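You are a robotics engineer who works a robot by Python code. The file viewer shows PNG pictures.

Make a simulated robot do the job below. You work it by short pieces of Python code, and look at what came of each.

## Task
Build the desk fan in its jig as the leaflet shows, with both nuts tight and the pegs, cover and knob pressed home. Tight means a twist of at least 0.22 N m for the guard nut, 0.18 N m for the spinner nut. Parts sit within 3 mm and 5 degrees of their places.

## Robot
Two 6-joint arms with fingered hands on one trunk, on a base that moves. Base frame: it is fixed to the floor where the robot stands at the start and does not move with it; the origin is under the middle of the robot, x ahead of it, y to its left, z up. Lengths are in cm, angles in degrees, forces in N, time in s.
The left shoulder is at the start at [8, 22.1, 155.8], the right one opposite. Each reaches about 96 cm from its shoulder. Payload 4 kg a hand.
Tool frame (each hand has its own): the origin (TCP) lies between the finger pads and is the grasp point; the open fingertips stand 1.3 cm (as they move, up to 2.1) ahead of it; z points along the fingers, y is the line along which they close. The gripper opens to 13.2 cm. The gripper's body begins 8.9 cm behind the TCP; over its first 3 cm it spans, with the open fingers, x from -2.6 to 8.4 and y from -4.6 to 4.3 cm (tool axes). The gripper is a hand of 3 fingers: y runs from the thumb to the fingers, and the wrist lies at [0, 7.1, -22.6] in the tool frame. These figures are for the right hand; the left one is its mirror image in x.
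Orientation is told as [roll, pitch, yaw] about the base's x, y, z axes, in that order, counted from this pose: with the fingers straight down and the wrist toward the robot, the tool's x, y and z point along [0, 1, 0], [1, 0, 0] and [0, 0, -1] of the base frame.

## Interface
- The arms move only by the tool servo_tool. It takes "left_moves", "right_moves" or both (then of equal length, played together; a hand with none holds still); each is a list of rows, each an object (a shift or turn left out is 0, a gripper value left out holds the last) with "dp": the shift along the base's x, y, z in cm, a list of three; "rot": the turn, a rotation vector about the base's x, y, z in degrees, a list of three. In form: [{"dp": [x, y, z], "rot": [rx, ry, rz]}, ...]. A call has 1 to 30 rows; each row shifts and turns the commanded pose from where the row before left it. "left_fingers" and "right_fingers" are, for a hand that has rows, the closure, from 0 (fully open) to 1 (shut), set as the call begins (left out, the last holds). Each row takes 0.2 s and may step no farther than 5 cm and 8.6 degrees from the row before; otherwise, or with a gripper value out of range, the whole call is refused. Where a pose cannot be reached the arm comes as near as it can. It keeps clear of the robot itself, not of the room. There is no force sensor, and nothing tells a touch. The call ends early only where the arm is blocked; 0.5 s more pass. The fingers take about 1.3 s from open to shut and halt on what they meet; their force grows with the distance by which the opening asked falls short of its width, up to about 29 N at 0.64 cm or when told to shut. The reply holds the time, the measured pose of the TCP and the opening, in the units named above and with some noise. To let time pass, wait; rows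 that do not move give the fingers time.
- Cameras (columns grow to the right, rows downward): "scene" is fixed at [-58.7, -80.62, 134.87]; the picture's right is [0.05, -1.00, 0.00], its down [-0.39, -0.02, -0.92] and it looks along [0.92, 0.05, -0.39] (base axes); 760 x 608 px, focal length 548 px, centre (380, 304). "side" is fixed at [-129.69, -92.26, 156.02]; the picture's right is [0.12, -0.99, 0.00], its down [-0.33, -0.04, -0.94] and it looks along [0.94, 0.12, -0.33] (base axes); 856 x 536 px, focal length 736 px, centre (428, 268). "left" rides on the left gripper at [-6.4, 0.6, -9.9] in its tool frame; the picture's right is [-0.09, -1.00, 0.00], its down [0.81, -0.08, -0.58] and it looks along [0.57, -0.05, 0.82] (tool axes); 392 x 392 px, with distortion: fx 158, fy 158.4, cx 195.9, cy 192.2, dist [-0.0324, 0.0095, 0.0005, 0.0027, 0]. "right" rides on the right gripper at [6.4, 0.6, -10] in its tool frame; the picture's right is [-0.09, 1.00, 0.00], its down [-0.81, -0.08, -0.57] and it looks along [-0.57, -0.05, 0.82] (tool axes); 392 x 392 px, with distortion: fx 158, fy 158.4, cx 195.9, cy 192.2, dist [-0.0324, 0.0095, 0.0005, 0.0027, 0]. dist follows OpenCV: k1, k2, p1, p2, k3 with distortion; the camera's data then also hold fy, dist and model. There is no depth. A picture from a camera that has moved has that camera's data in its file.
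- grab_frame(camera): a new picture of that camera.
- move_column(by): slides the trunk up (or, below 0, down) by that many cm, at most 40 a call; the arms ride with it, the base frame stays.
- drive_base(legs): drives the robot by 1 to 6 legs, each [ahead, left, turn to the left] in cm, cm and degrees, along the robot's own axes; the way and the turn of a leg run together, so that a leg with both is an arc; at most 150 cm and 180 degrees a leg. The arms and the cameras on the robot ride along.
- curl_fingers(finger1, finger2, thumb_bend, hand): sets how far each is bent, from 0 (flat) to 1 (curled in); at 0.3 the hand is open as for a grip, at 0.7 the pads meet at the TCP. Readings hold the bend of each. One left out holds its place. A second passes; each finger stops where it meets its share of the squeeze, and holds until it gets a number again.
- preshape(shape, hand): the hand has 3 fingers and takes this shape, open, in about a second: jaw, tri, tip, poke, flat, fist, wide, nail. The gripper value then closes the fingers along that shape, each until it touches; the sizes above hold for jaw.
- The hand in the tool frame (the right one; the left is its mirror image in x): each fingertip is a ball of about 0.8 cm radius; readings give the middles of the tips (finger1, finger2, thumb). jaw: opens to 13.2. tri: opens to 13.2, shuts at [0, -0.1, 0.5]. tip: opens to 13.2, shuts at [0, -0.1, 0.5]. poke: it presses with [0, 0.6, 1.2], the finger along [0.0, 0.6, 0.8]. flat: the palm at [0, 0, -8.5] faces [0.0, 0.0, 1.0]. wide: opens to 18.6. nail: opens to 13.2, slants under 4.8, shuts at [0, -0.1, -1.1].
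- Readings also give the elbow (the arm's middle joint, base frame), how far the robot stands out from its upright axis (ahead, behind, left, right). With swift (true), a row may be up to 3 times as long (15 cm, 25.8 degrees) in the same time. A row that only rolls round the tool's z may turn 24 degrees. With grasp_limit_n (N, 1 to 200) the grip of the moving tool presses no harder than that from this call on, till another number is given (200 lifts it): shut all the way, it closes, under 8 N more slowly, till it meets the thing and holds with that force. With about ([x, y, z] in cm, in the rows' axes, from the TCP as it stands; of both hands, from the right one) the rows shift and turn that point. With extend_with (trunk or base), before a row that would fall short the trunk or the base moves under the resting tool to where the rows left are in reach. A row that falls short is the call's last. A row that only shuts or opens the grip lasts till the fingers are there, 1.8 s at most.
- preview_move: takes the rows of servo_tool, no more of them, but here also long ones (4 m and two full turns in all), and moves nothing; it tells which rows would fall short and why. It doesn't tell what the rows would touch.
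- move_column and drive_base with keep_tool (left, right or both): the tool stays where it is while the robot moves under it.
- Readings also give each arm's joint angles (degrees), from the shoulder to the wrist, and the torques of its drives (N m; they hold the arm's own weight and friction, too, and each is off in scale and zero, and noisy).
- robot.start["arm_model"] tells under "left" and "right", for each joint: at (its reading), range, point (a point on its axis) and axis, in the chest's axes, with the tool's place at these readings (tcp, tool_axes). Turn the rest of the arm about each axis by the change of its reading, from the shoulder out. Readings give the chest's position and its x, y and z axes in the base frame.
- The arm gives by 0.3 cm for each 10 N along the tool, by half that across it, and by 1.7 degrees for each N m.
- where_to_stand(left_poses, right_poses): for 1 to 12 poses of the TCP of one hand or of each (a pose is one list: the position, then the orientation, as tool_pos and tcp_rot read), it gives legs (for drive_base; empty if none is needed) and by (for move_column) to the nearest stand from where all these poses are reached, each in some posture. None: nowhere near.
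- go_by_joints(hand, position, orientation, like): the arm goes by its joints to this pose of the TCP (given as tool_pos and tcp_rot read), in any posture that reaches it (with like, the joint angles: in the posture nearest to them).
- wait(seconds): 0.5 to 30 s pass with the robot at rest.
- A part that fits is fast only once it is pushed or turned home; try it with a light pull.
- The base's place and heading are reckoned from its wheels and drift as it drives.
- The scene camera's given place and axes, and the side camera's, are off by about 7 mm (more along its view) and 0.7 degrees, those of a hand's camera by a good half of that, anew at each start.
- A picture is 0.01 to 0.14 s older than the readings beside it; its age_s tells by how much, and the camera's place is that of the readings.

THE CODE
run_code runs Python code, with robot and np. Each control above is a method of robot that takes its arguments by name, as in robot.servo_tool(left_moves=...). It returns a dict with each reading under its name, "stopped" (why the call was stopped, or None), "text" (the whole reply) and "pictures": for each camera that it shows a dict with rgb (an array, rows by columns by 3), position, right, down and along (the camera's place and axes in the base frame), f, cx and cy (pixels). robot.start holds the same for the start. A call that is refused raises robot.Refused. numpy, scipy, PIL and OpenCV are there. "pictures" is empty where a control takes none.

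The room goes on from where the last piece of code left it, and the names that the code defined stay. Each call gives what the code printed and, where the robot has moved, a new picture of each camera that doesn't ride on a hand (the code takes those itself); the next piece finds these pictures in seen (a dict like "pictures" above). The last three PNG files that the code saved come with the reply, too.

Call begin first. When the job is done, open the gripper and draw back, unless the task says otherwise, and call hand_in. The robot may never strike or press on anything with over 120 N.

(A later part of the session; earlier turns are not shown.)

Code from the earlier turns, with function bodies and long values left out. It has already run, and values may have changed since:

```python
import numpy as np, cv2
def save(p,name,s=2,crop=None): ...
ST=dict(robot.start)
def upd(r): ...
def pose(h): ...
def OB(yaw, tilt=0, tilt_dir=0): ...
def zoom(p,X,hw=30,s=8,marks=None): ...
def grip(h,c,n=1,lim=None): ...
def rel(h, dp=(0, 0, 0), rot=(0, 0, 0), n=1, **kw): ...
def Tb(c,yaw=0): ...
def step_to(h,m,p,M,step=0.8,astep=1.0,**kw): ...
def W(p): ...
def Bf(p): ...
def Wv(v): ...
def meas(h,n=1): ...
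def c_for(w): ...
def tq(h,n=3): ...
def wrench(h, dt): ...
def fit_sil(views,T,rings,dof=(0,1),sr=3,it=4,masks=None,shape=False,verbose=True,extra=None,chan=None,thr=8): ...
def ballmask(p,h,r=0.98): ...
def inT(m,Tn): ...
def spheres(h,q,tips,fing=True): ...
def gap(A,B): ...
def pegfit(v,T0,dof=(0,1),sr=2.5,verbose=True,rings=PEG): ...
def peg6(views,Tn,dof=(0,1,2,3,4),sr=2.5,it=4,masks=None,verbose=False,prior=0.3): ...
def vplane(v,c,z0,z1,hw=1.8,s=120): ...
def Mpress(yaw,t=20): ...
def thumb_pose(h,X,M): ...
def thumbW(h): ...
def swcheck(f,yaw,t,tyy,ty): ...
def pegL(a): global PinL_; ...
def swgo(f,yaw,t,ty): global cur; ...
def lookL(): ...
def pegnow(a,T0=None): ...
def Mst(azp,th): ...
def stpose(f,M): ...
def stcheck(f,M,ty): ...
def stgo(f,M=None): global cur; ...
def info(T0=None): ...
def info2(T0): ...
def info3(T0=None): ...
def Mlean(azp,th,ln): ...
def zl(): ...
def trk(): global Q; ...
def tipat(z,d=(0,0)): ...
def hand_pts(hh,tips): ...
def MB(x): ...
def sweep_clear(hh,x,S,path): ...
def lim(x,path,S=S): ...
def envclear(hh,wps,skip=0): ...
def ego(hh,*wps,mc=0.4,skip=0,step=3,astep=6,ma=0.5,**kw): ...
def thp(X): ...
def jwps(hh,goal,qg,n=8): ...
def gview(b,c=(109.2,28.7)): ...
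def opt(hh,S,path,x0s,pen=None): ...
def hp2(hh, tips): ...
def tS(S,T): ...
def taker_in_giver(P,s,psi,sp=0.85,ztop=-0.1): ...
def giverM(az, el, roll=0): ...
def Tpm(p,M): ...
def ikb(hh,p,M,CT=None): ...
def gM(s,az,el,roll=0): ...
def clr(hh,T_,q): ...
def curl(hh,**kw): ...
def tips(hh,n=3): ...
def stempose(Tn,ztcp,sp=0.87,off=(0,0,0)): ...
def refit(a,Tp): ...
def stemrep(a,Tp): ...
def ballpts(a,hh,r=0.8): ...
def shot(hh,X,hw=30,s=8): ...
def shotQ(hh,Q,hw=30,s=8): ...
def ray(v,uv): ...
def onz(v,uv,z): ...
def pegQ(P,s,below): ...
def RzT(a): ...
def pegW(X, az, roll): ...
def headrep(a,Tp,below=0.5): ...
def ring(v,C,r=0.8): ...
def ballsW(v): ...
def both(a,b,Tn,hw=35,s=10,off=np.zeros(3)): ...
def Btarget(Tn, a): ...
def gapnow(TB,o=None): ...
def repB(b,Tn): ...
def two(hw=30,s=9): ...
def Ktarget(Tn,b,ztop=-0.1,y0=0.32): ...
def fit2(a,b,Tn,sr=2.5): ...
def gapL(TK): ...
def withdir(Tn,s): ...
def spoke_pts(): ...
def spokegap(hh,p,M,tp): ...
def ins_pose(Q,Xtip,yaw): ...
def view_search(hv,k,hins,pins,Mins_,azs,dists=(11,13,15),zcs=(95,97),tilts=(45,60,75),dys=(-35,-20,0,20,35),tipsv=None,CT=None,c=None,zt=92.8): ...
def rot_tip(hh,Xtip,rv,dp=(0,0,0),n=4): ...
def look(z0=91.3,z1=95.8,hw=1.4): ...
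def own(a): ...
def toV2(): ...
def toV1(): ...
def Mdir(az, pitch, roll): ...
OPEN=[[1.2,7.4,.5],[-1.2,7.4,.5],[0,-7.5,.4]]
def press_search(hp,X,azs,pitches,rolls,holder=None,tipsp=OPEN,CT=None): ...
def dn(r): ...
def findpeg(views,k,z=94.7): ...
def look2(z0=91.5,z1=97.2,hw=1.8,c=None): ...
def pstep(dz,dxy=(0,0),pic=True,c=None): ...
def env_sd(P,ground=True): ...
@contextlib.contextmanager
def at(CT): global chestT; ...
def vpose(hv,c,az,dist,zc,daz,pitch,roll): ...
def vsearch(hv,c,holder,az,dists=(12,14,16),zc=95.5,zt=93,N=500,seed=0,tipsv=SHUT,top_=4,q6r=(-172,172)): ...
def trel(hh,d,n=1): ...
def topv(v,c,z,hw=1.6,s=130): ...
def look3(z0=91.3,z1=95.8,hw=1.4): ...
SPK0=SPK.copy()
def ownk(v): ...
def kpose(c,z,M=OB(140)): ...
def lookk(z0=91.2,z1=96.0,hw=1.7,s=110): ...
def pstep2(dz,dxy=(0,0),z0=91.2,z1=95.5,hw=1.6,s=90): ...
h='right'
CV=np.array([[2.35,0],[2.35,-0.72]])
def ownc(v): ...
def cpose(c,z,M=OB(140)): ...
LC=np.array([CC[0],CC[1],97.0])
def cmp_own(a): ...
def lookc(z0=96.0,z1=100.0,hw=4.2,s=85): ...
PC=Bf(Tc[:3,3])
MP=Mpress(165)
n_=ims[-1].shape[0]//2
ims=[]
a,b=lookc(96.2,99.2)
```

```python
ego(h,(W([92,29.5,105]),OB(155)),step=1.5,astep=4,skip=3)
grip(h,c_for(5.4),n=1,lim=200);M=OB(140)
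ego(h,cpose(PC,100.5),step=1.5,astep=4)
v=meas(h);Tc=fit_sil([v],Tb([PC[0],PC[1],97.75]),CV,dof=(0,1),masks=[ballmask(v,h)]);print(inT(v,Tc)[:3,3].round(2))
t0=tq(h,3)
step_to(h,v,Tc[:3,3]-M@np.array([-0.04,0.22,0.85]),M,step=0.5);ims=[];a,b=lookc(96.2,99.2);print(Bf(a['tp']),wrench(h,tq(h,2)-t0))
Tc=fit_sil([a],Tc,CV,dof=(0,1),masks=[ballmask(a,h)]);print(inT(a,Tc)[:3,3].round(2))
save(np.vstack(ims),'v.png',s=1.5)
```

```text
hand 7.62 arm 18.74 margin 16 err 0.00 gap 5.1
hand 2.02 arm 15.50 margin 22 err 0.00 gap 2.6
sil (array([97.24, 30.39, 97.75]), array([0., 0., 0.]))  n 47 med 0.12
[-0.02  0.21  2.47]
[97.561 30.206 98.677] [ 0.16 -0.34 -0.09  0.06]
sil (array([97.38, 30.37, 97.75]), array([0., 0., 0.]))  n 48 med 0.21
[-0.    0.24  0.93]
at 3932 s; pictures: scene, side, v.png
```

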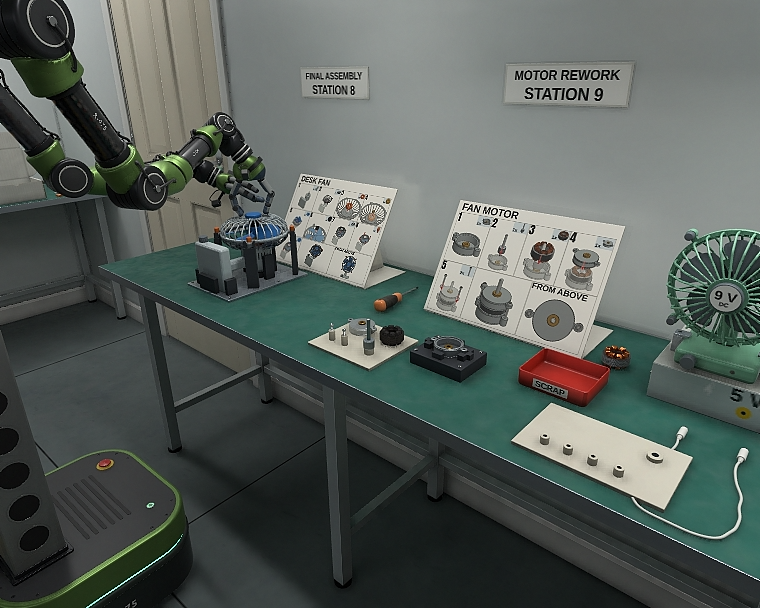

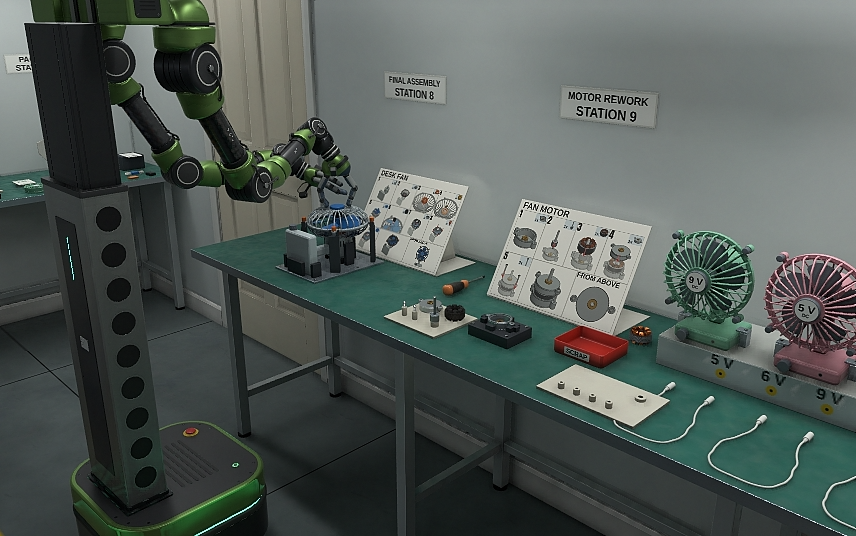

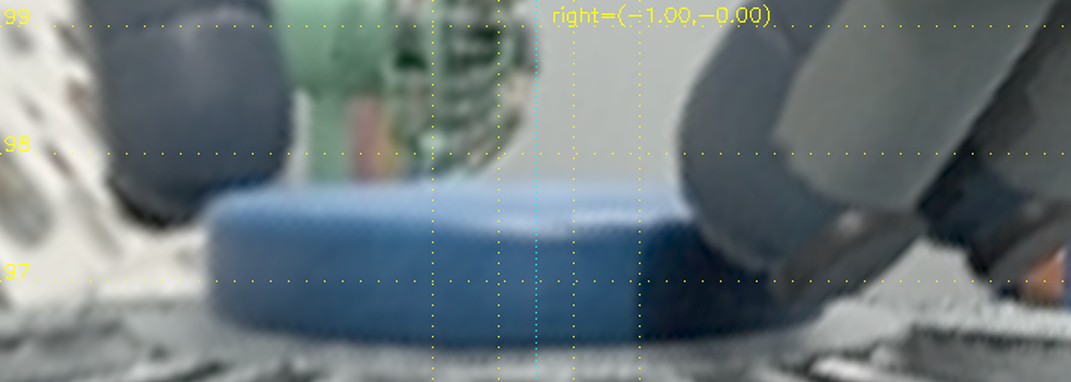

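```python
ims=[];ims2=[]
rel(h,(0,0,-0.2),rot=1.8*np.array([0.643,0.766,0]),n=2);t0=tq(h,3)
for i in range(4):
    rel(h,(0,0,-0.09),n=2);w_=wrench(h,tq(h,2)-t0);print(w_,Bf(pose(h)[0]).round(2))
    if w_[2]>1.0: break
rel(h,(0,0,0.1),n=1)
grip(h,1.0,n=1,lim=4);upd(robot.wait(seconds=1));print(ST['right_fingertips'],ST['right_opening'])
a,b=lookc(96.2,98.8);ownc(a);t0=tq(h,3)
for i in range(3):
    rel(h,(0,0,0.1),n=2);a,b=lookc(96.2,98.8);ownc(a);w_=wrench(h,tq(h,3)-t0);print(w_,Bf(a['tp']).round(2),ST['right_opening'])
    if w_[2]<-2.5: break
save(np.vstack(ims),'v.png',s=1.3);save(np.hstack(ims2),'o.png',s=0.8)
```

```text
[ 0.    0.1  -0.26 -0.02] [97.46 30.13 98.37]
[-0.33 -0.04  0.67 -0.02] [97.26 30.29 98.37]
[-0.22 -0.1  -0.23  0.04] [97.47 30.26 98.22]
[ 0.53 -0.17  0.14 -0.02] [97.4  30.23 98.13]
[[1.14, 2.54, 0.48], [-1.17, 2.55, 0.51], [-0.03, -2.71, 0.41]] 3.66
[-0.06  0.12 -0.68 -0.02] [97.48 30.32 98.28] 3.57
[-0.58 -0.24  2.68 -0.02] [97.37 30.34 98.64] 3.22
[-0.68  0.55  1.07 -0.04] [97.38 30.32 98.64] 3.2
at 3954 s; pictures: scene, side, v.png, o.png
```

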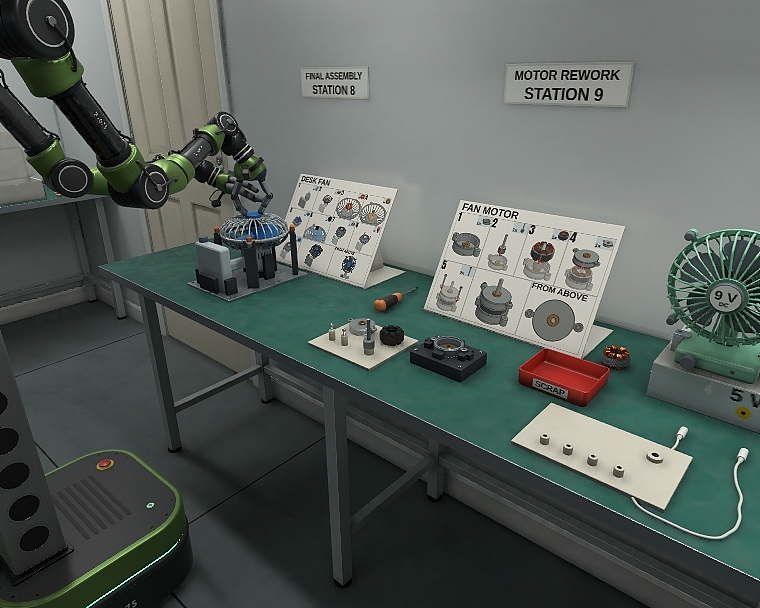

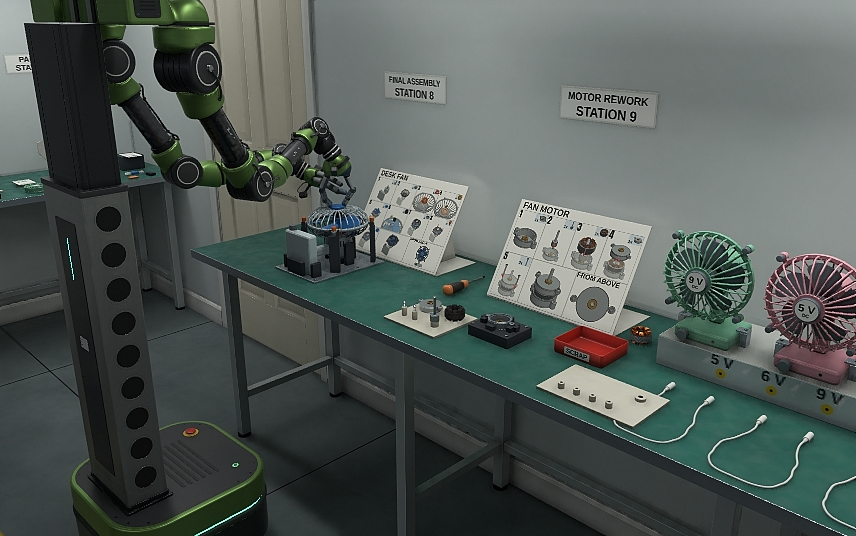

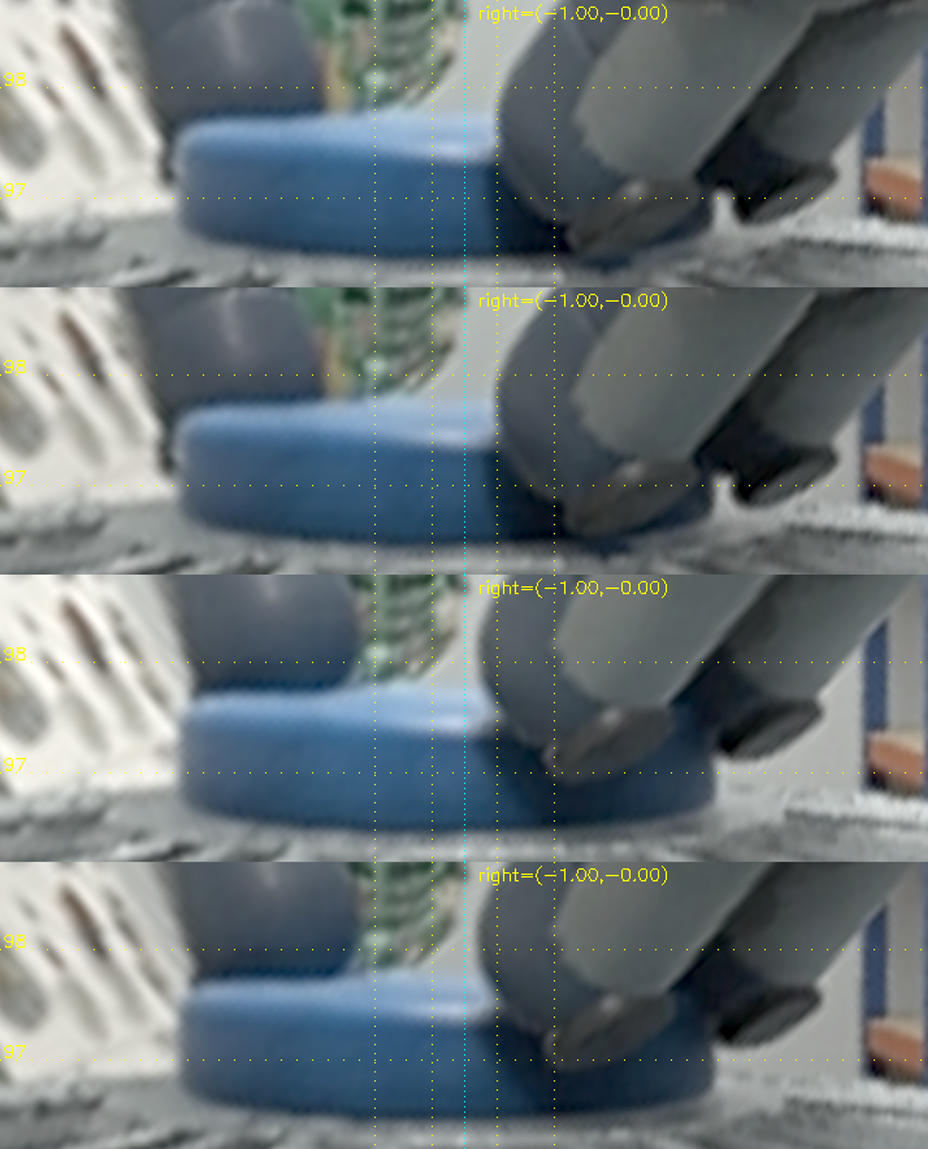

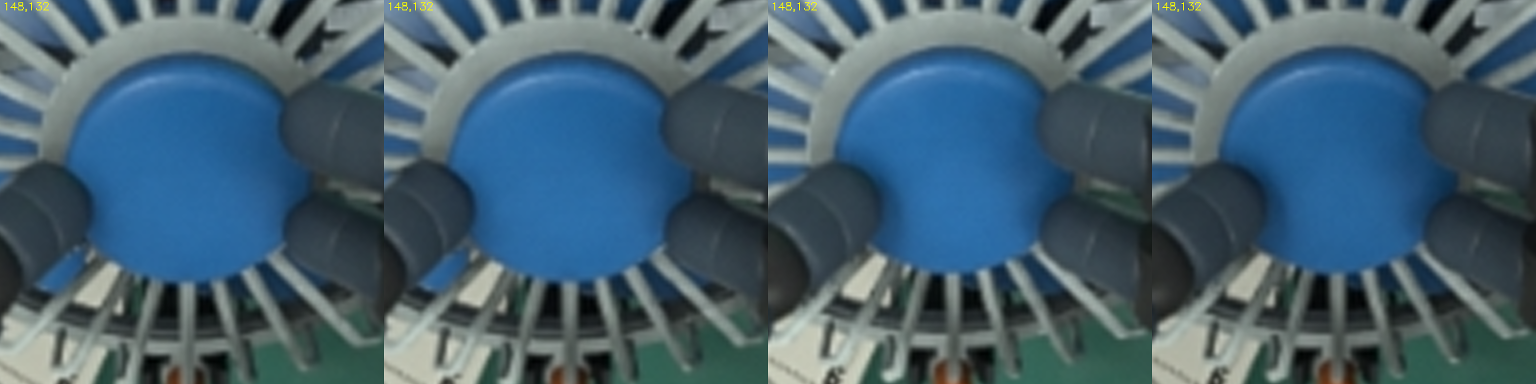

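```python
ims=[];ims2=[]
grip(h,c_for(5.0),n=2,lim=200)
rel(h,(0,0,-0.3),n=3);t0=tq(h,3);print(Bf(pose(h)[0]).round(2))
for i in range(7):
    rel(h,(0,0,-0.1),n=2);w_=wrench(h,tq(h,2)-t0);print(w_,Bf(pose(h)[0]).round(2))
    if w_[2]>1.8: break
a,b=lookc(96.2,98.8);ownc(a);print(ST['right_fingertips'])
save(np.vstack(ims),'v.png',s=1.5);save(np.hstack(ims2),'o.png',s=1)
```

```text
[97.39 30.39 98.38]
[-0.03  0.09  1.48  0.02] [97.33 30.13 98.26]
[ 0.9  -0.63  1.93  0.03] [97.31 30.15 98.25]
[[1.18, 3.27, 0.47], [-1.26, 3.29, 0.49], [0.01, -3.43, 0.42]]
at 3962 s; pictures: scene, side, v.png, o.png
```

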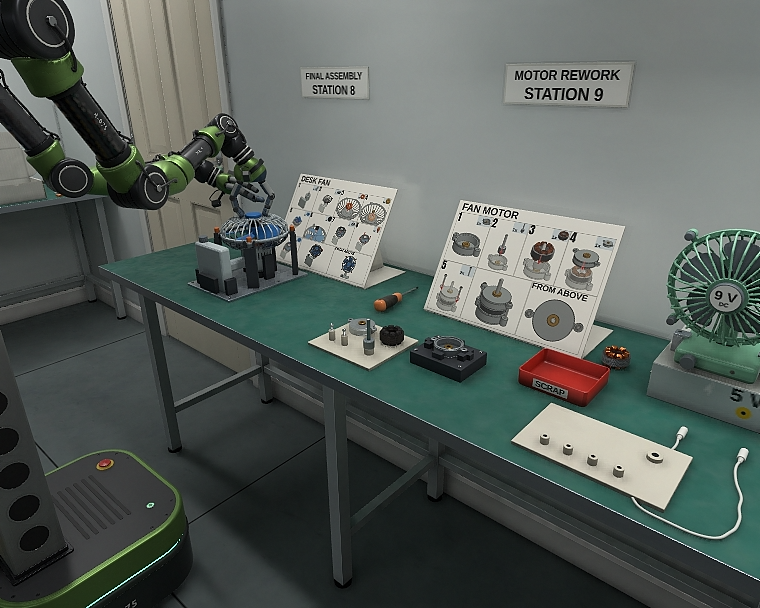

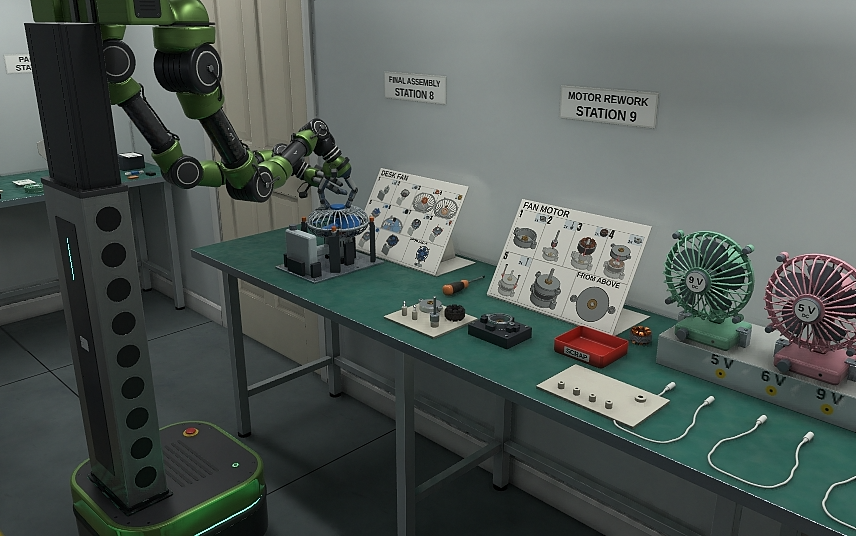

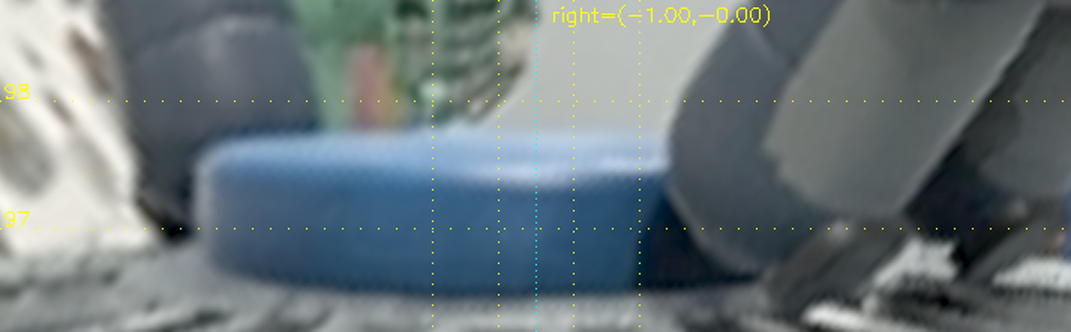

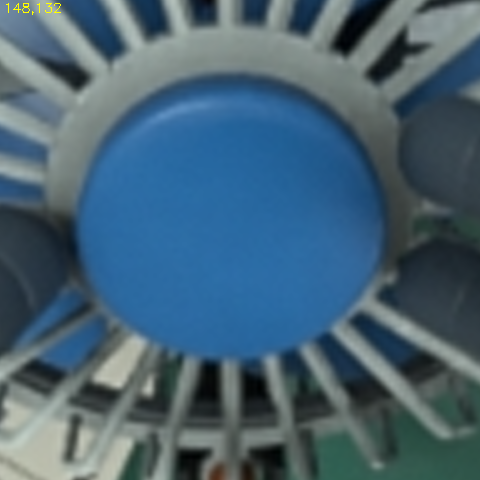

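```python
ims=[];ims2=[]
grip(h,1.0,n=1,lim=3);upd(robot.wait(seconds=1));print(ST['right_fingertips'],ST['right_opening'],wrench(h,tq(h,3)-t0))
a,b=lookc(96.2,98.8);ownc(a)
for i in range(4):
    rel(h,(0,0,0.09),n=2);a,b=lookc(96.2,98.8);ownc(a);w_=wrench(h,tq(h,3)-t0);print(w_,Bf(a['tp']).round(2),ST['right_opening'])
    if w_[2]<-2.5: break
save(np.vstack(ims),'v.png',s=1.2);save(np.hstack(ims2),'o.png',s=0.65)
```

```text
[[1.17, 2.86, 0.49], [-1.2, 2.76, 0.47], [-0.01, -3.01, 0.43]] 4.06 [ 0.61 -0.68  2.41  0.02]
[ 0.65 -0.75  2.83  0.05] [97.37 30.17 98.28] 4.06
[ 0.39 -0.53  1.99  0.05] [97.33 30.2  98.35] 3.46
[ 0.34 -0.5   2.05  0.06] [97.32 30.21 98.36] 3.46
[-0.51  0.21  1.05  0.03] [97.43 30.28 98.46] 3.44
at 3976 s; pictures: scene, side, v.png, o.png
```

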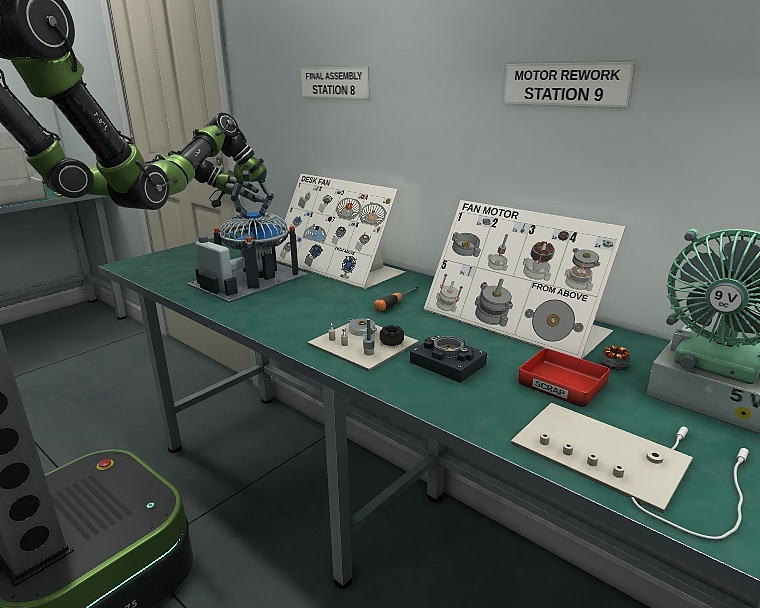

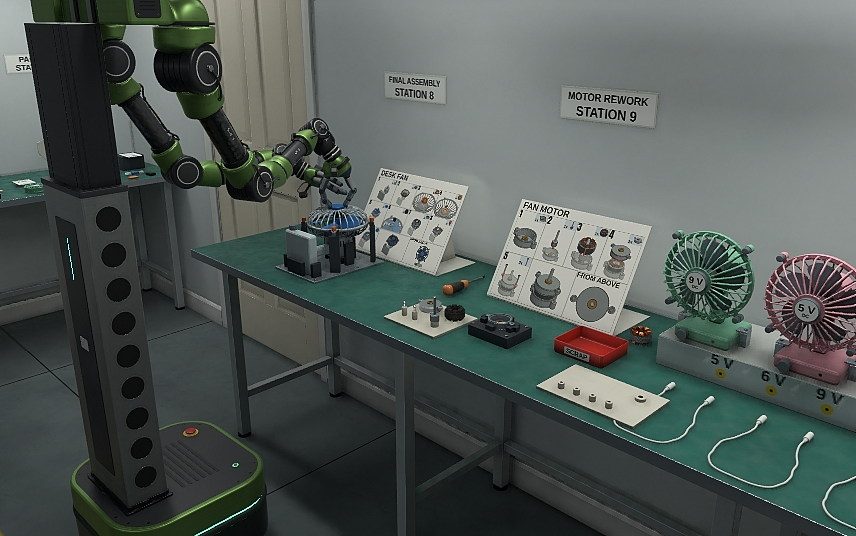

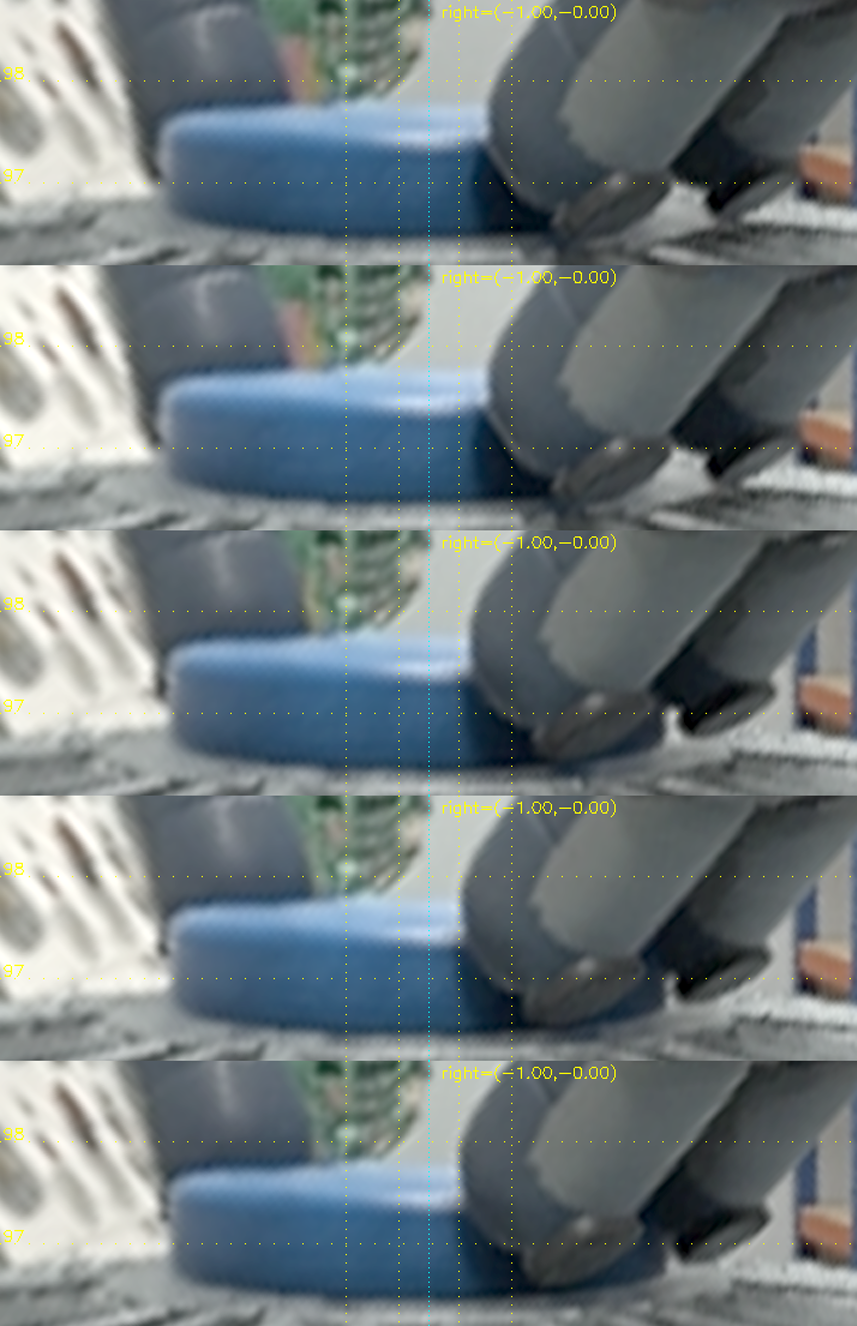

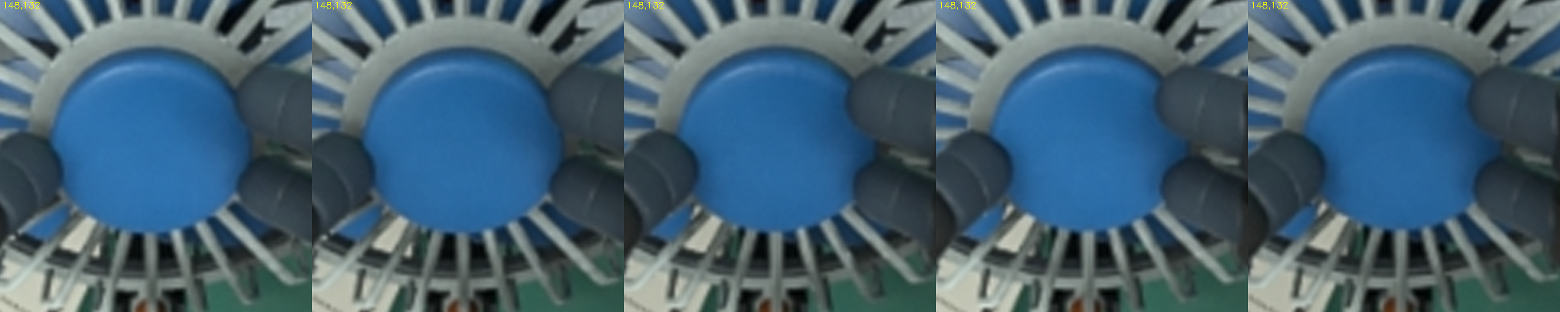

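```python
grip(h,c_for(5.0),n=2,lim=200);rel(h,(0,0,1.0),n=2);rel(h,(-2,-1,4.0),rot=-1.8*np.array([0.643,0.766,0]),n=4)
Sl=spheres('left',ST['left_joint angles'],ST['left_fingertips']);print(gap(Sl,spheres('right',ST['right_joint angles'],OPEN)))
p,M_=pose('left');ego('left',(p+Wv([1,4,0]),M_),step=1.5)
upd(robot.preshape(shape='nail',hand='right'));print(ST['right_fingertips'],ST['right_opening'])
ims=[]
for w in (6.0,5.2,4.6):
    grip(h,c_for(w),n=2);b=meas('left');print(w,ST['right_fingertips'],ST['right_opening']);X=Bf(pose(h)[0]);ims.append(vplane(b,X,X[2]-3,X[2]+3,hw=5,s=50))
save(np.hstack(ims),'v.png',s=1)
```

```text
6.155598402966859
hand 3.93 arm 14.50 margin 49 err 0.00 gap 7.3
[[1.21, 7.25, 0.58], [-1.18, 7.18, 0.67], [-0.02, -7.38, 0.43]] 13.05
6.0 [[1.21, 3.79, -0.29], [-1.2, 3.78, -0.34], [-0.06, -4.03, -0.39]] 6.04
5.2 [[1.22, 3.36, -0.79], [-1.2, 3.4, -0.79], [0.03, -3.47, -0.96]] 5.18
4.6 [[1.14, 3.07, -1.13], [-1.2, 3.11, -0.97], [0.0, -3.19, -1.17]] 4.55
at 3988 s; pictures: scene, side, v.png
```

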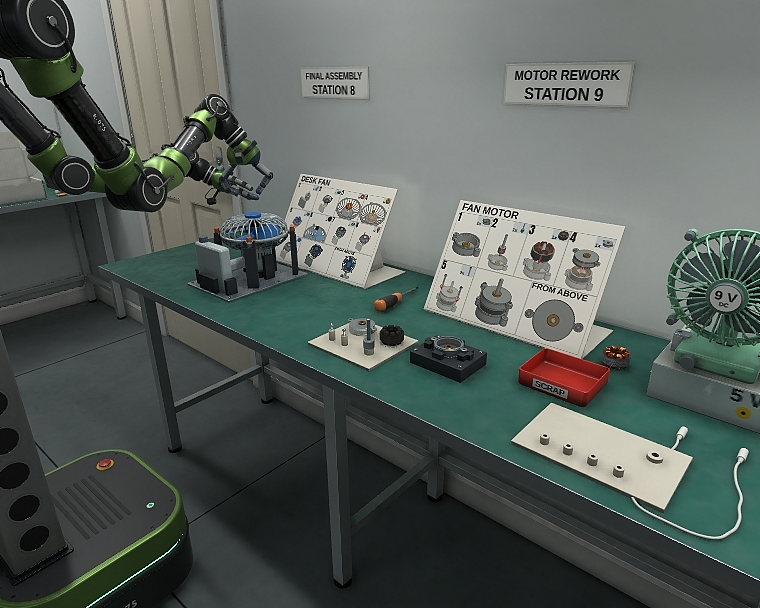

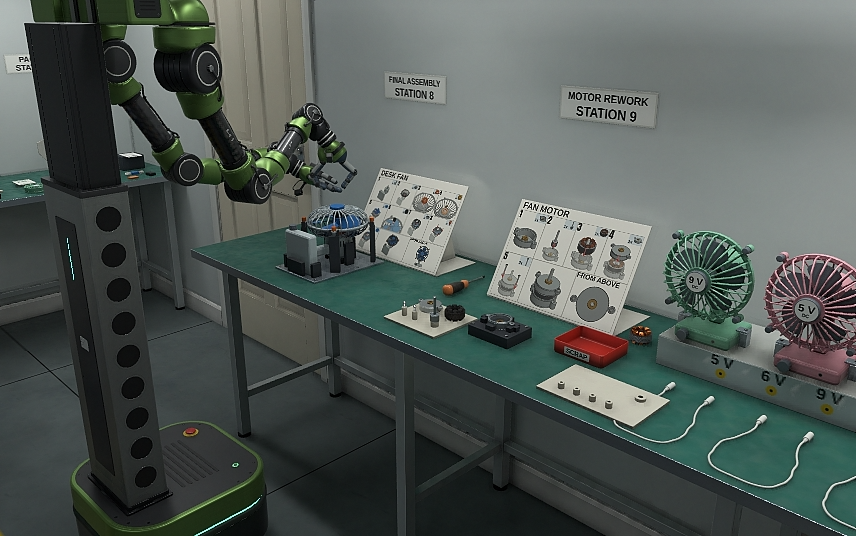

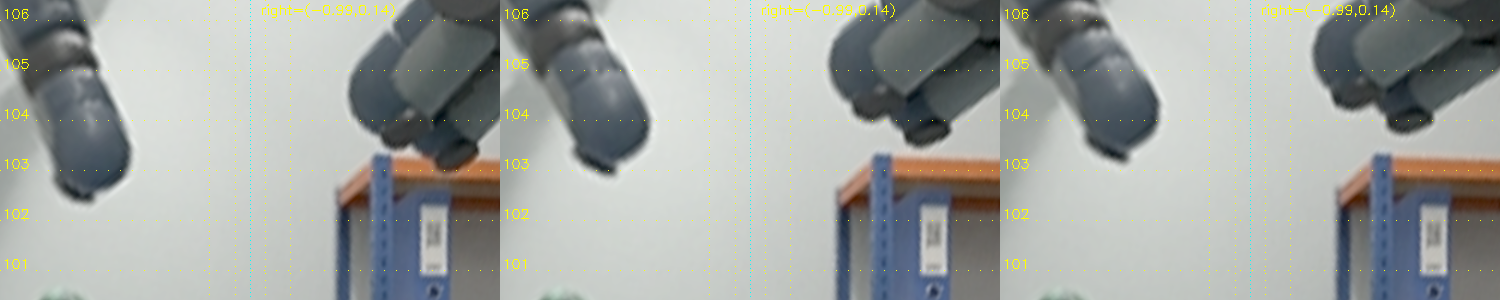

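```python
upd(robot.preshape(shape='jaw',hand='right'));grip(h,0.0,n=1,lim=200);print(ST['right_fingertips'])
MP=Mpress(165)
ego(h,(W([91.5,29.5,105]),OB(155)),thumb_pose(h,W([PC[0]-0.15,PC[1],101.5]),MP),step=1.5,astep=4)
ego(h,thumb_pose(h,W([PC[0]-0.1,PC[1]-0.05,98.9]),MP),step=1.0,astep=4,skip=3)
ims=[];t0=tq(h,3)
for i in range(12):
    w_=pstep2(-0.35,(-0.06,0.04) if i>0 else (0,0),96.2,99.6,3.0,60)
    if w_[2]>31: break
upd(robot.wait(seconds=1))
ims=[ims[0],ims[len(ims)//2],ims[-1]]
rel(h,(0.4,-0.25,2.4),n=5);rel(h,(0,0,2.5),n=3);b=meas('left');ims.append(vplane(b,LC,96.2,99.6,hw=3.0,s=60))
save(np.hstack(ims),'v.png',s=1)
```

```text
[[1.26, 7.43, 0.44], [-1.22, 7.33, 0.55], [-0.02, -7.55, 0.39]]
hand 3.68 arm 18.67 margin 10 err 0.00 gap 7.6
hand 4.16 arm 16.70 margin 13 err 0.00 gap 7.2
[-0.28 -0.14 -0.73  0.06] [97.33 30.18 98.64]
[ 0.16 -0.92  4.4  -0.04] [97.3  30.29 98.53]
[ 0.24 -1.93  9.39 -0.04] [97.33 30.3  98.51]
[ 0.31 -2.67 17.24 -0.07] [97.12 30.19 98.34]
[ 1.92 -3.34 21.02 -0.14] [97.21 30.31 98.5 ]
[ 1.77 -4.69 26.91 -0.23] [97.09 30.23 98.37]
[ 1.37 -5.15 31.59 -0.25] [97.17 30.39 98.62]
at 4011 s; pictures: scene, side, v.png
```

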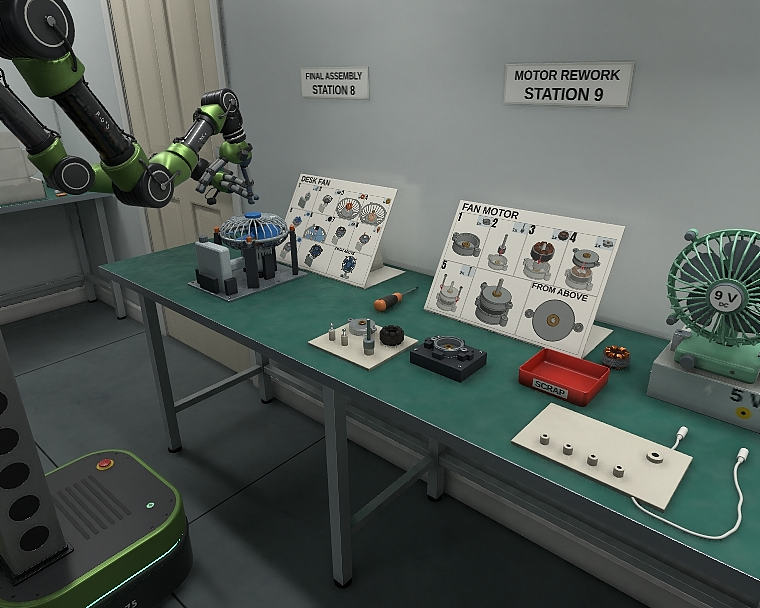

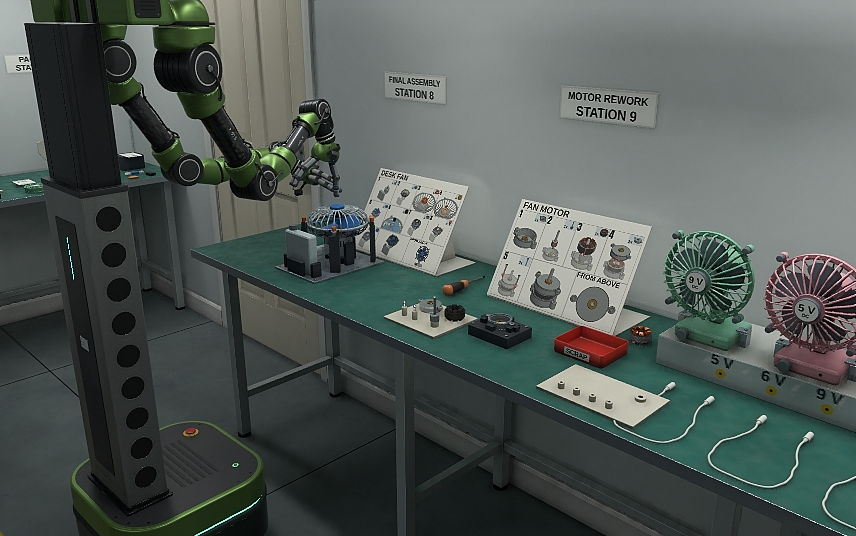

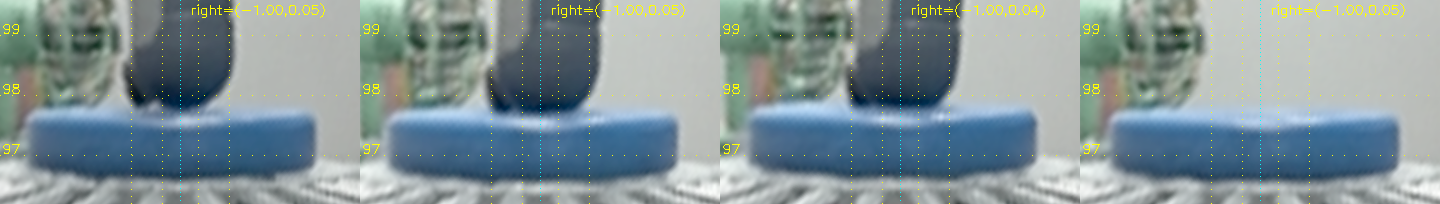

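```python
ego(h,(W([89,24,106]),OB(155)),step=2,astep=4,skip=3)
p,M_=pose('left');ego('left',(p+Wv([0,6,2]),M_),step=2)
goal=(W([94,58,104]),OB(-135));wp=jwps('left',goal,ikb('left',*goal)[0],8);ego('left',*wp)
grip(h,c_for(1.9),n=1,lim=200)
upd(robot.servo_tool(right_moves=[{'dp':[0,0,0]}],grasp_limit_n=3))
curl(h,finger1=0.674,finger2=0.674,thumb_bend=0.678);print(ST['right_fingertips'])
SPK=SPK0.copy();SPK[:,:3]+=np.array([-0.1,-0.15,0.0])
P2=np.array([89.4,22.6,93.8])
for yw in range(145,185,5):
    M=OB(yw);p=W(P2)-M@np.array([0,0.35,0.2]);print(yw,round(spokegap('right',p,M,ST['right_fingertips']),2),end='; ')
M=OB(157);ego(h,(W([P2[0],P2[1],97.5])-M@np.array([0,0.35,0]),M),step=1.5)
a=meas(h);Tp=pegfit(a,Tb(P2),sr=4);print(Bf(Tp[:3,3]))
save(zoom(a,Tp[:3,3],hw=45,s=8),'a.png',s=1)
```

```text
hand 7.51 arm 18.73 margin 12 err 0.00 gap 10.9
hand 5.60 arm 17.61 margin 46 err 0.00 gap 19.5
hand 7.11 arm 20.46 margin 18 err 0.00 gap 16.4
[[1.22, 1.42, 0.53], [-1.21, 1.4, 0.43], [0.02, -1.34, 0.4]]
145 0.12; 150 0.22; 155 0.06; 160 -0.06; 165 -0.15; 170 -0.18; 175 -0.24; 180 -0.26; hand 1.86 arm 13.68 margin 22 err 0.00 gap 17.0
sil (array([89.45, 22.68, 93.8 ]), array([0., 0., 0.]))  n 11 med 0.12
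[89.454 22.676 93.8  ]
at 4024 s; pictures: scene, side, a.png
```

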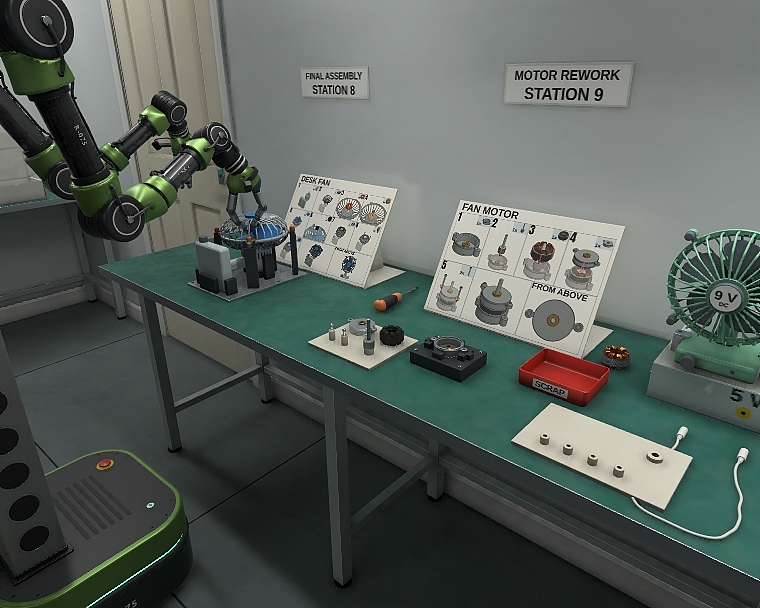

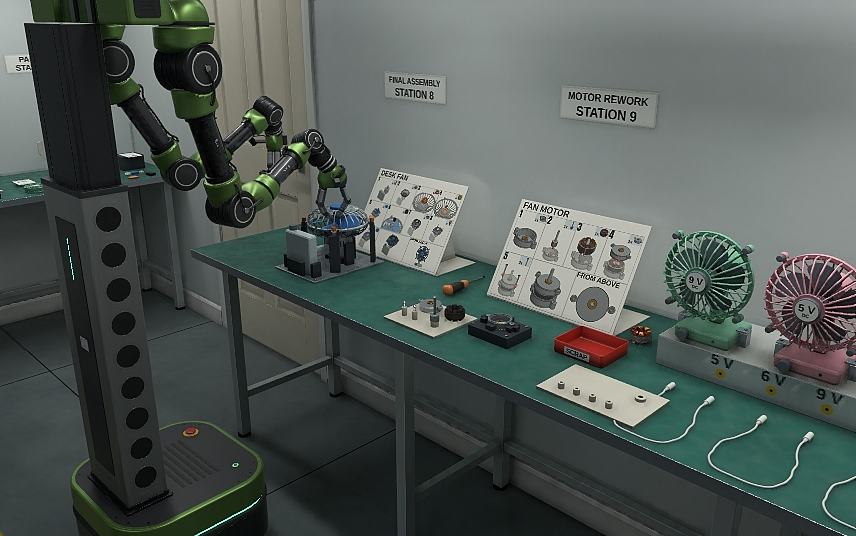

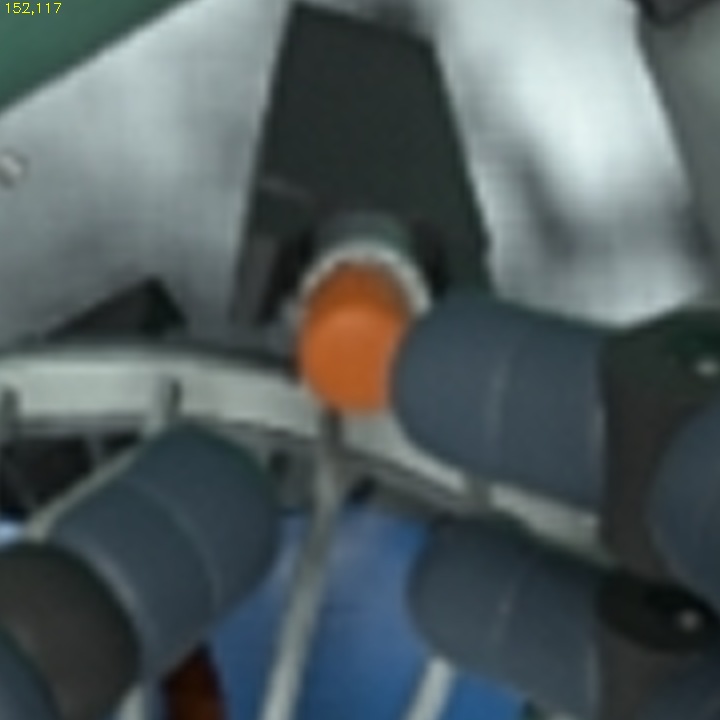

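```python
curl(h,finger1=0.679,finger2=0.679,thumb_bend=0.682);print(ST['right_fingertips'])
M=OB(153);ims2=[]
def headfit(a,T): return peg6([a],T,dof=(0,1),sr=3,it=4,masks=[ballmask(a,h,0.9)],prior=0.2)
Tp=headfit(a,Tp);print(Bf(Tp[:3,3]))
for zz in (2.0,1.3):
    step_to(h,a,Tp[:3,3]-M@np.array([-0.08,0.5,zz]),M,step=0.6,astep=2);a=meas(h);Tp=headfit(a,Tp);print(inT(a,Tp)[:3,3].round(2),Bf(Tp[:3,3]).round(2));own(a)
t0=tq(h,3)
for zz in (0.8,0.5,0.3,0.15):
    step_to(h,a,Tp[:3,3]-M@np.array([-0.08,0.5,zz]),M,step=0.2);a=meas(h);Tp=headfit(a,Tp);w_=wrench(h,tq(h,2)-t0);print(inT(a,Tp)[:3,3].round(2),w_);own(a)
    if np.linalg.norm(w_[:3])>1.8: break
save(np.hstack(ims2[-4:]),'o.png',s=0.9)
```

```text
[[1.17, 1.33, 0.43], [-1.22, 1.31, 0.58], [0.04, -1.15, 0.4]]
[89.447 22.715 93.8  ]
[-0.05  0.52  2.05] [89.45 22.69 93.8 ]
[-0.18  0.52  1.28] [89.51 22.77 93.8 ]
[-0.09  0.44  0.78] [ 0.37 -0.13 -1.22 -0.01]
[-0.03  0.5   0.5 ] [-0.4   0.2   0.18  0.01]
[-0.1   0.55  0.34] [-0.32  0.52 -0.21  0.02]
[-0.2   0.47  0.23] [ 0.63  0.47  1.89 -0.02]
at 4039 s; pictures: scene, side, o.png
```

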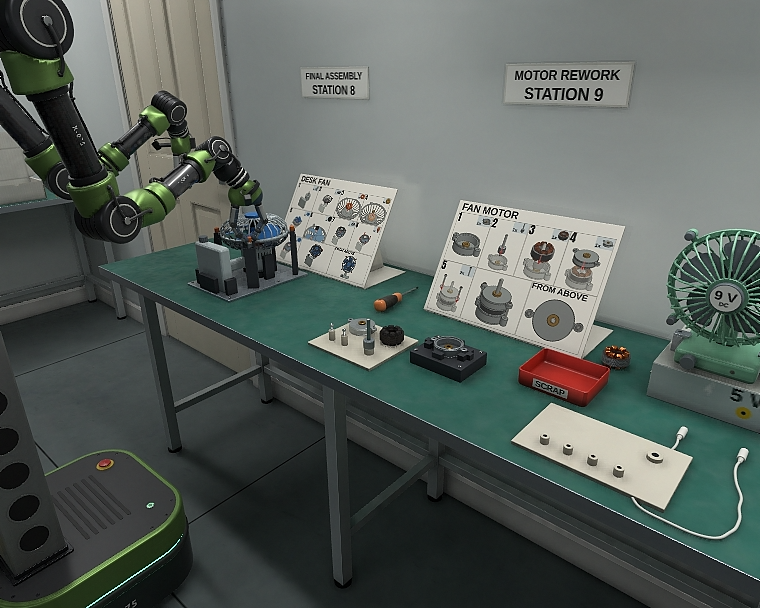

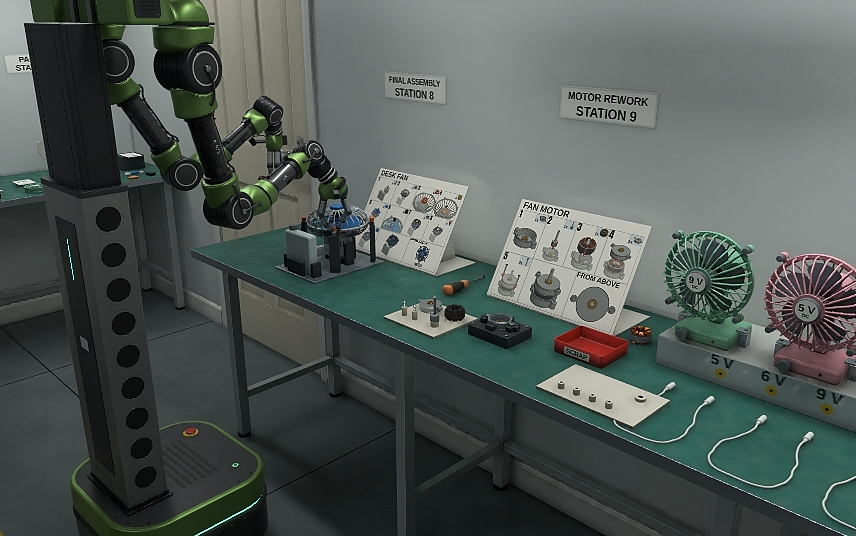

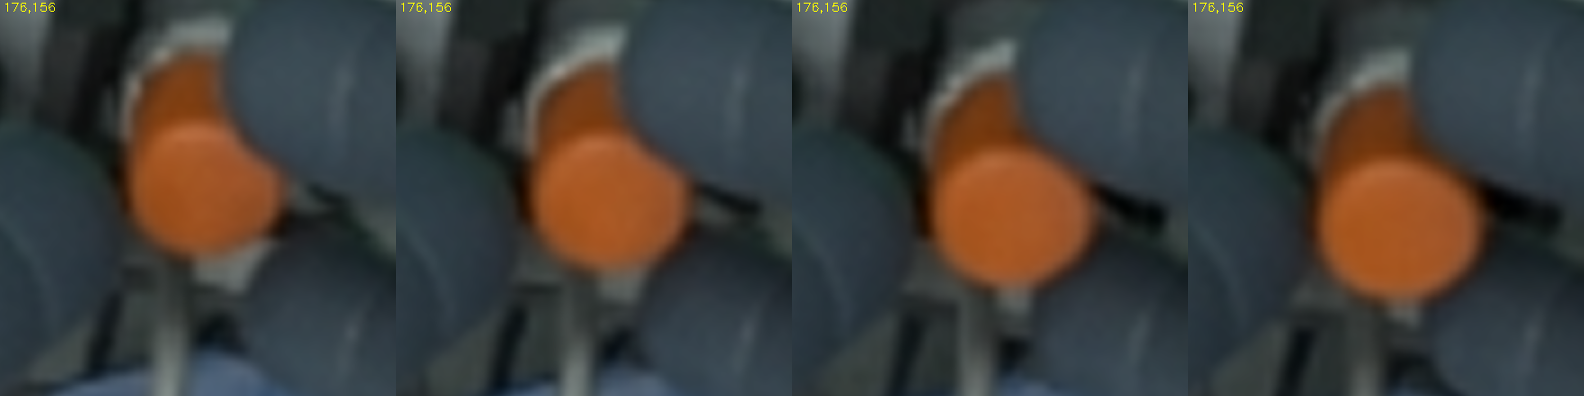

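```python
ims2=[]
rel(h,(0,0,0.04),n=1)
for f,t in ((0.689,0.696),(0.696,0.702)): curl(h,finger1=f,finger2=f,thumb_bend=t)
a=meas(h);own(a);print(ST['right_fingertips'],wrench(h,tq(h,3)-t0),Bf(a['tp']).round(2))
for i in range(3):
    rel(h,(0,0,0.11),n=2);a=meas(h);own(a);w_=wrench(h,tq(h,3)-t0);print(ST['right_fingertips'],w_,Bf(a['tp']).round(2))
    if w_[2]<-3: break
save(np.hstack(ims2),'o.png',s=0.9)
```

```text
[[1.17, 1.21, 0.47], [-1.29, 1.28, 0.4], [0.0, -1.2, 0.41]] [ 1.12 -0.59  3.39  0.02] [89.95 22.4  94.05]
[[1.19, 1.15, 0.53], [-1.21, 1.2, 0.54], [0.0, -1.2, 0.41]] [-0.33 -0.54  0.15 -0.05] [89.98 22.5  94.07]
[[1.19, 1.11, 0.57], [-1.2, 1.1, 0.61], [0.0, -1.2, 0.41]] [-0.99  0.16 -1.19  0.02] [89.9  22.52 94.17]
[[1.19, 1.11, 0.57], [-1.22, 0.94, 0.58], [0.0, -1.2, 0.41]] [-1.   -0.66 -2.6   0.02] [89.94 22.57 94.2 ]
at 4053 s; pictures: scene, side, o.png
```

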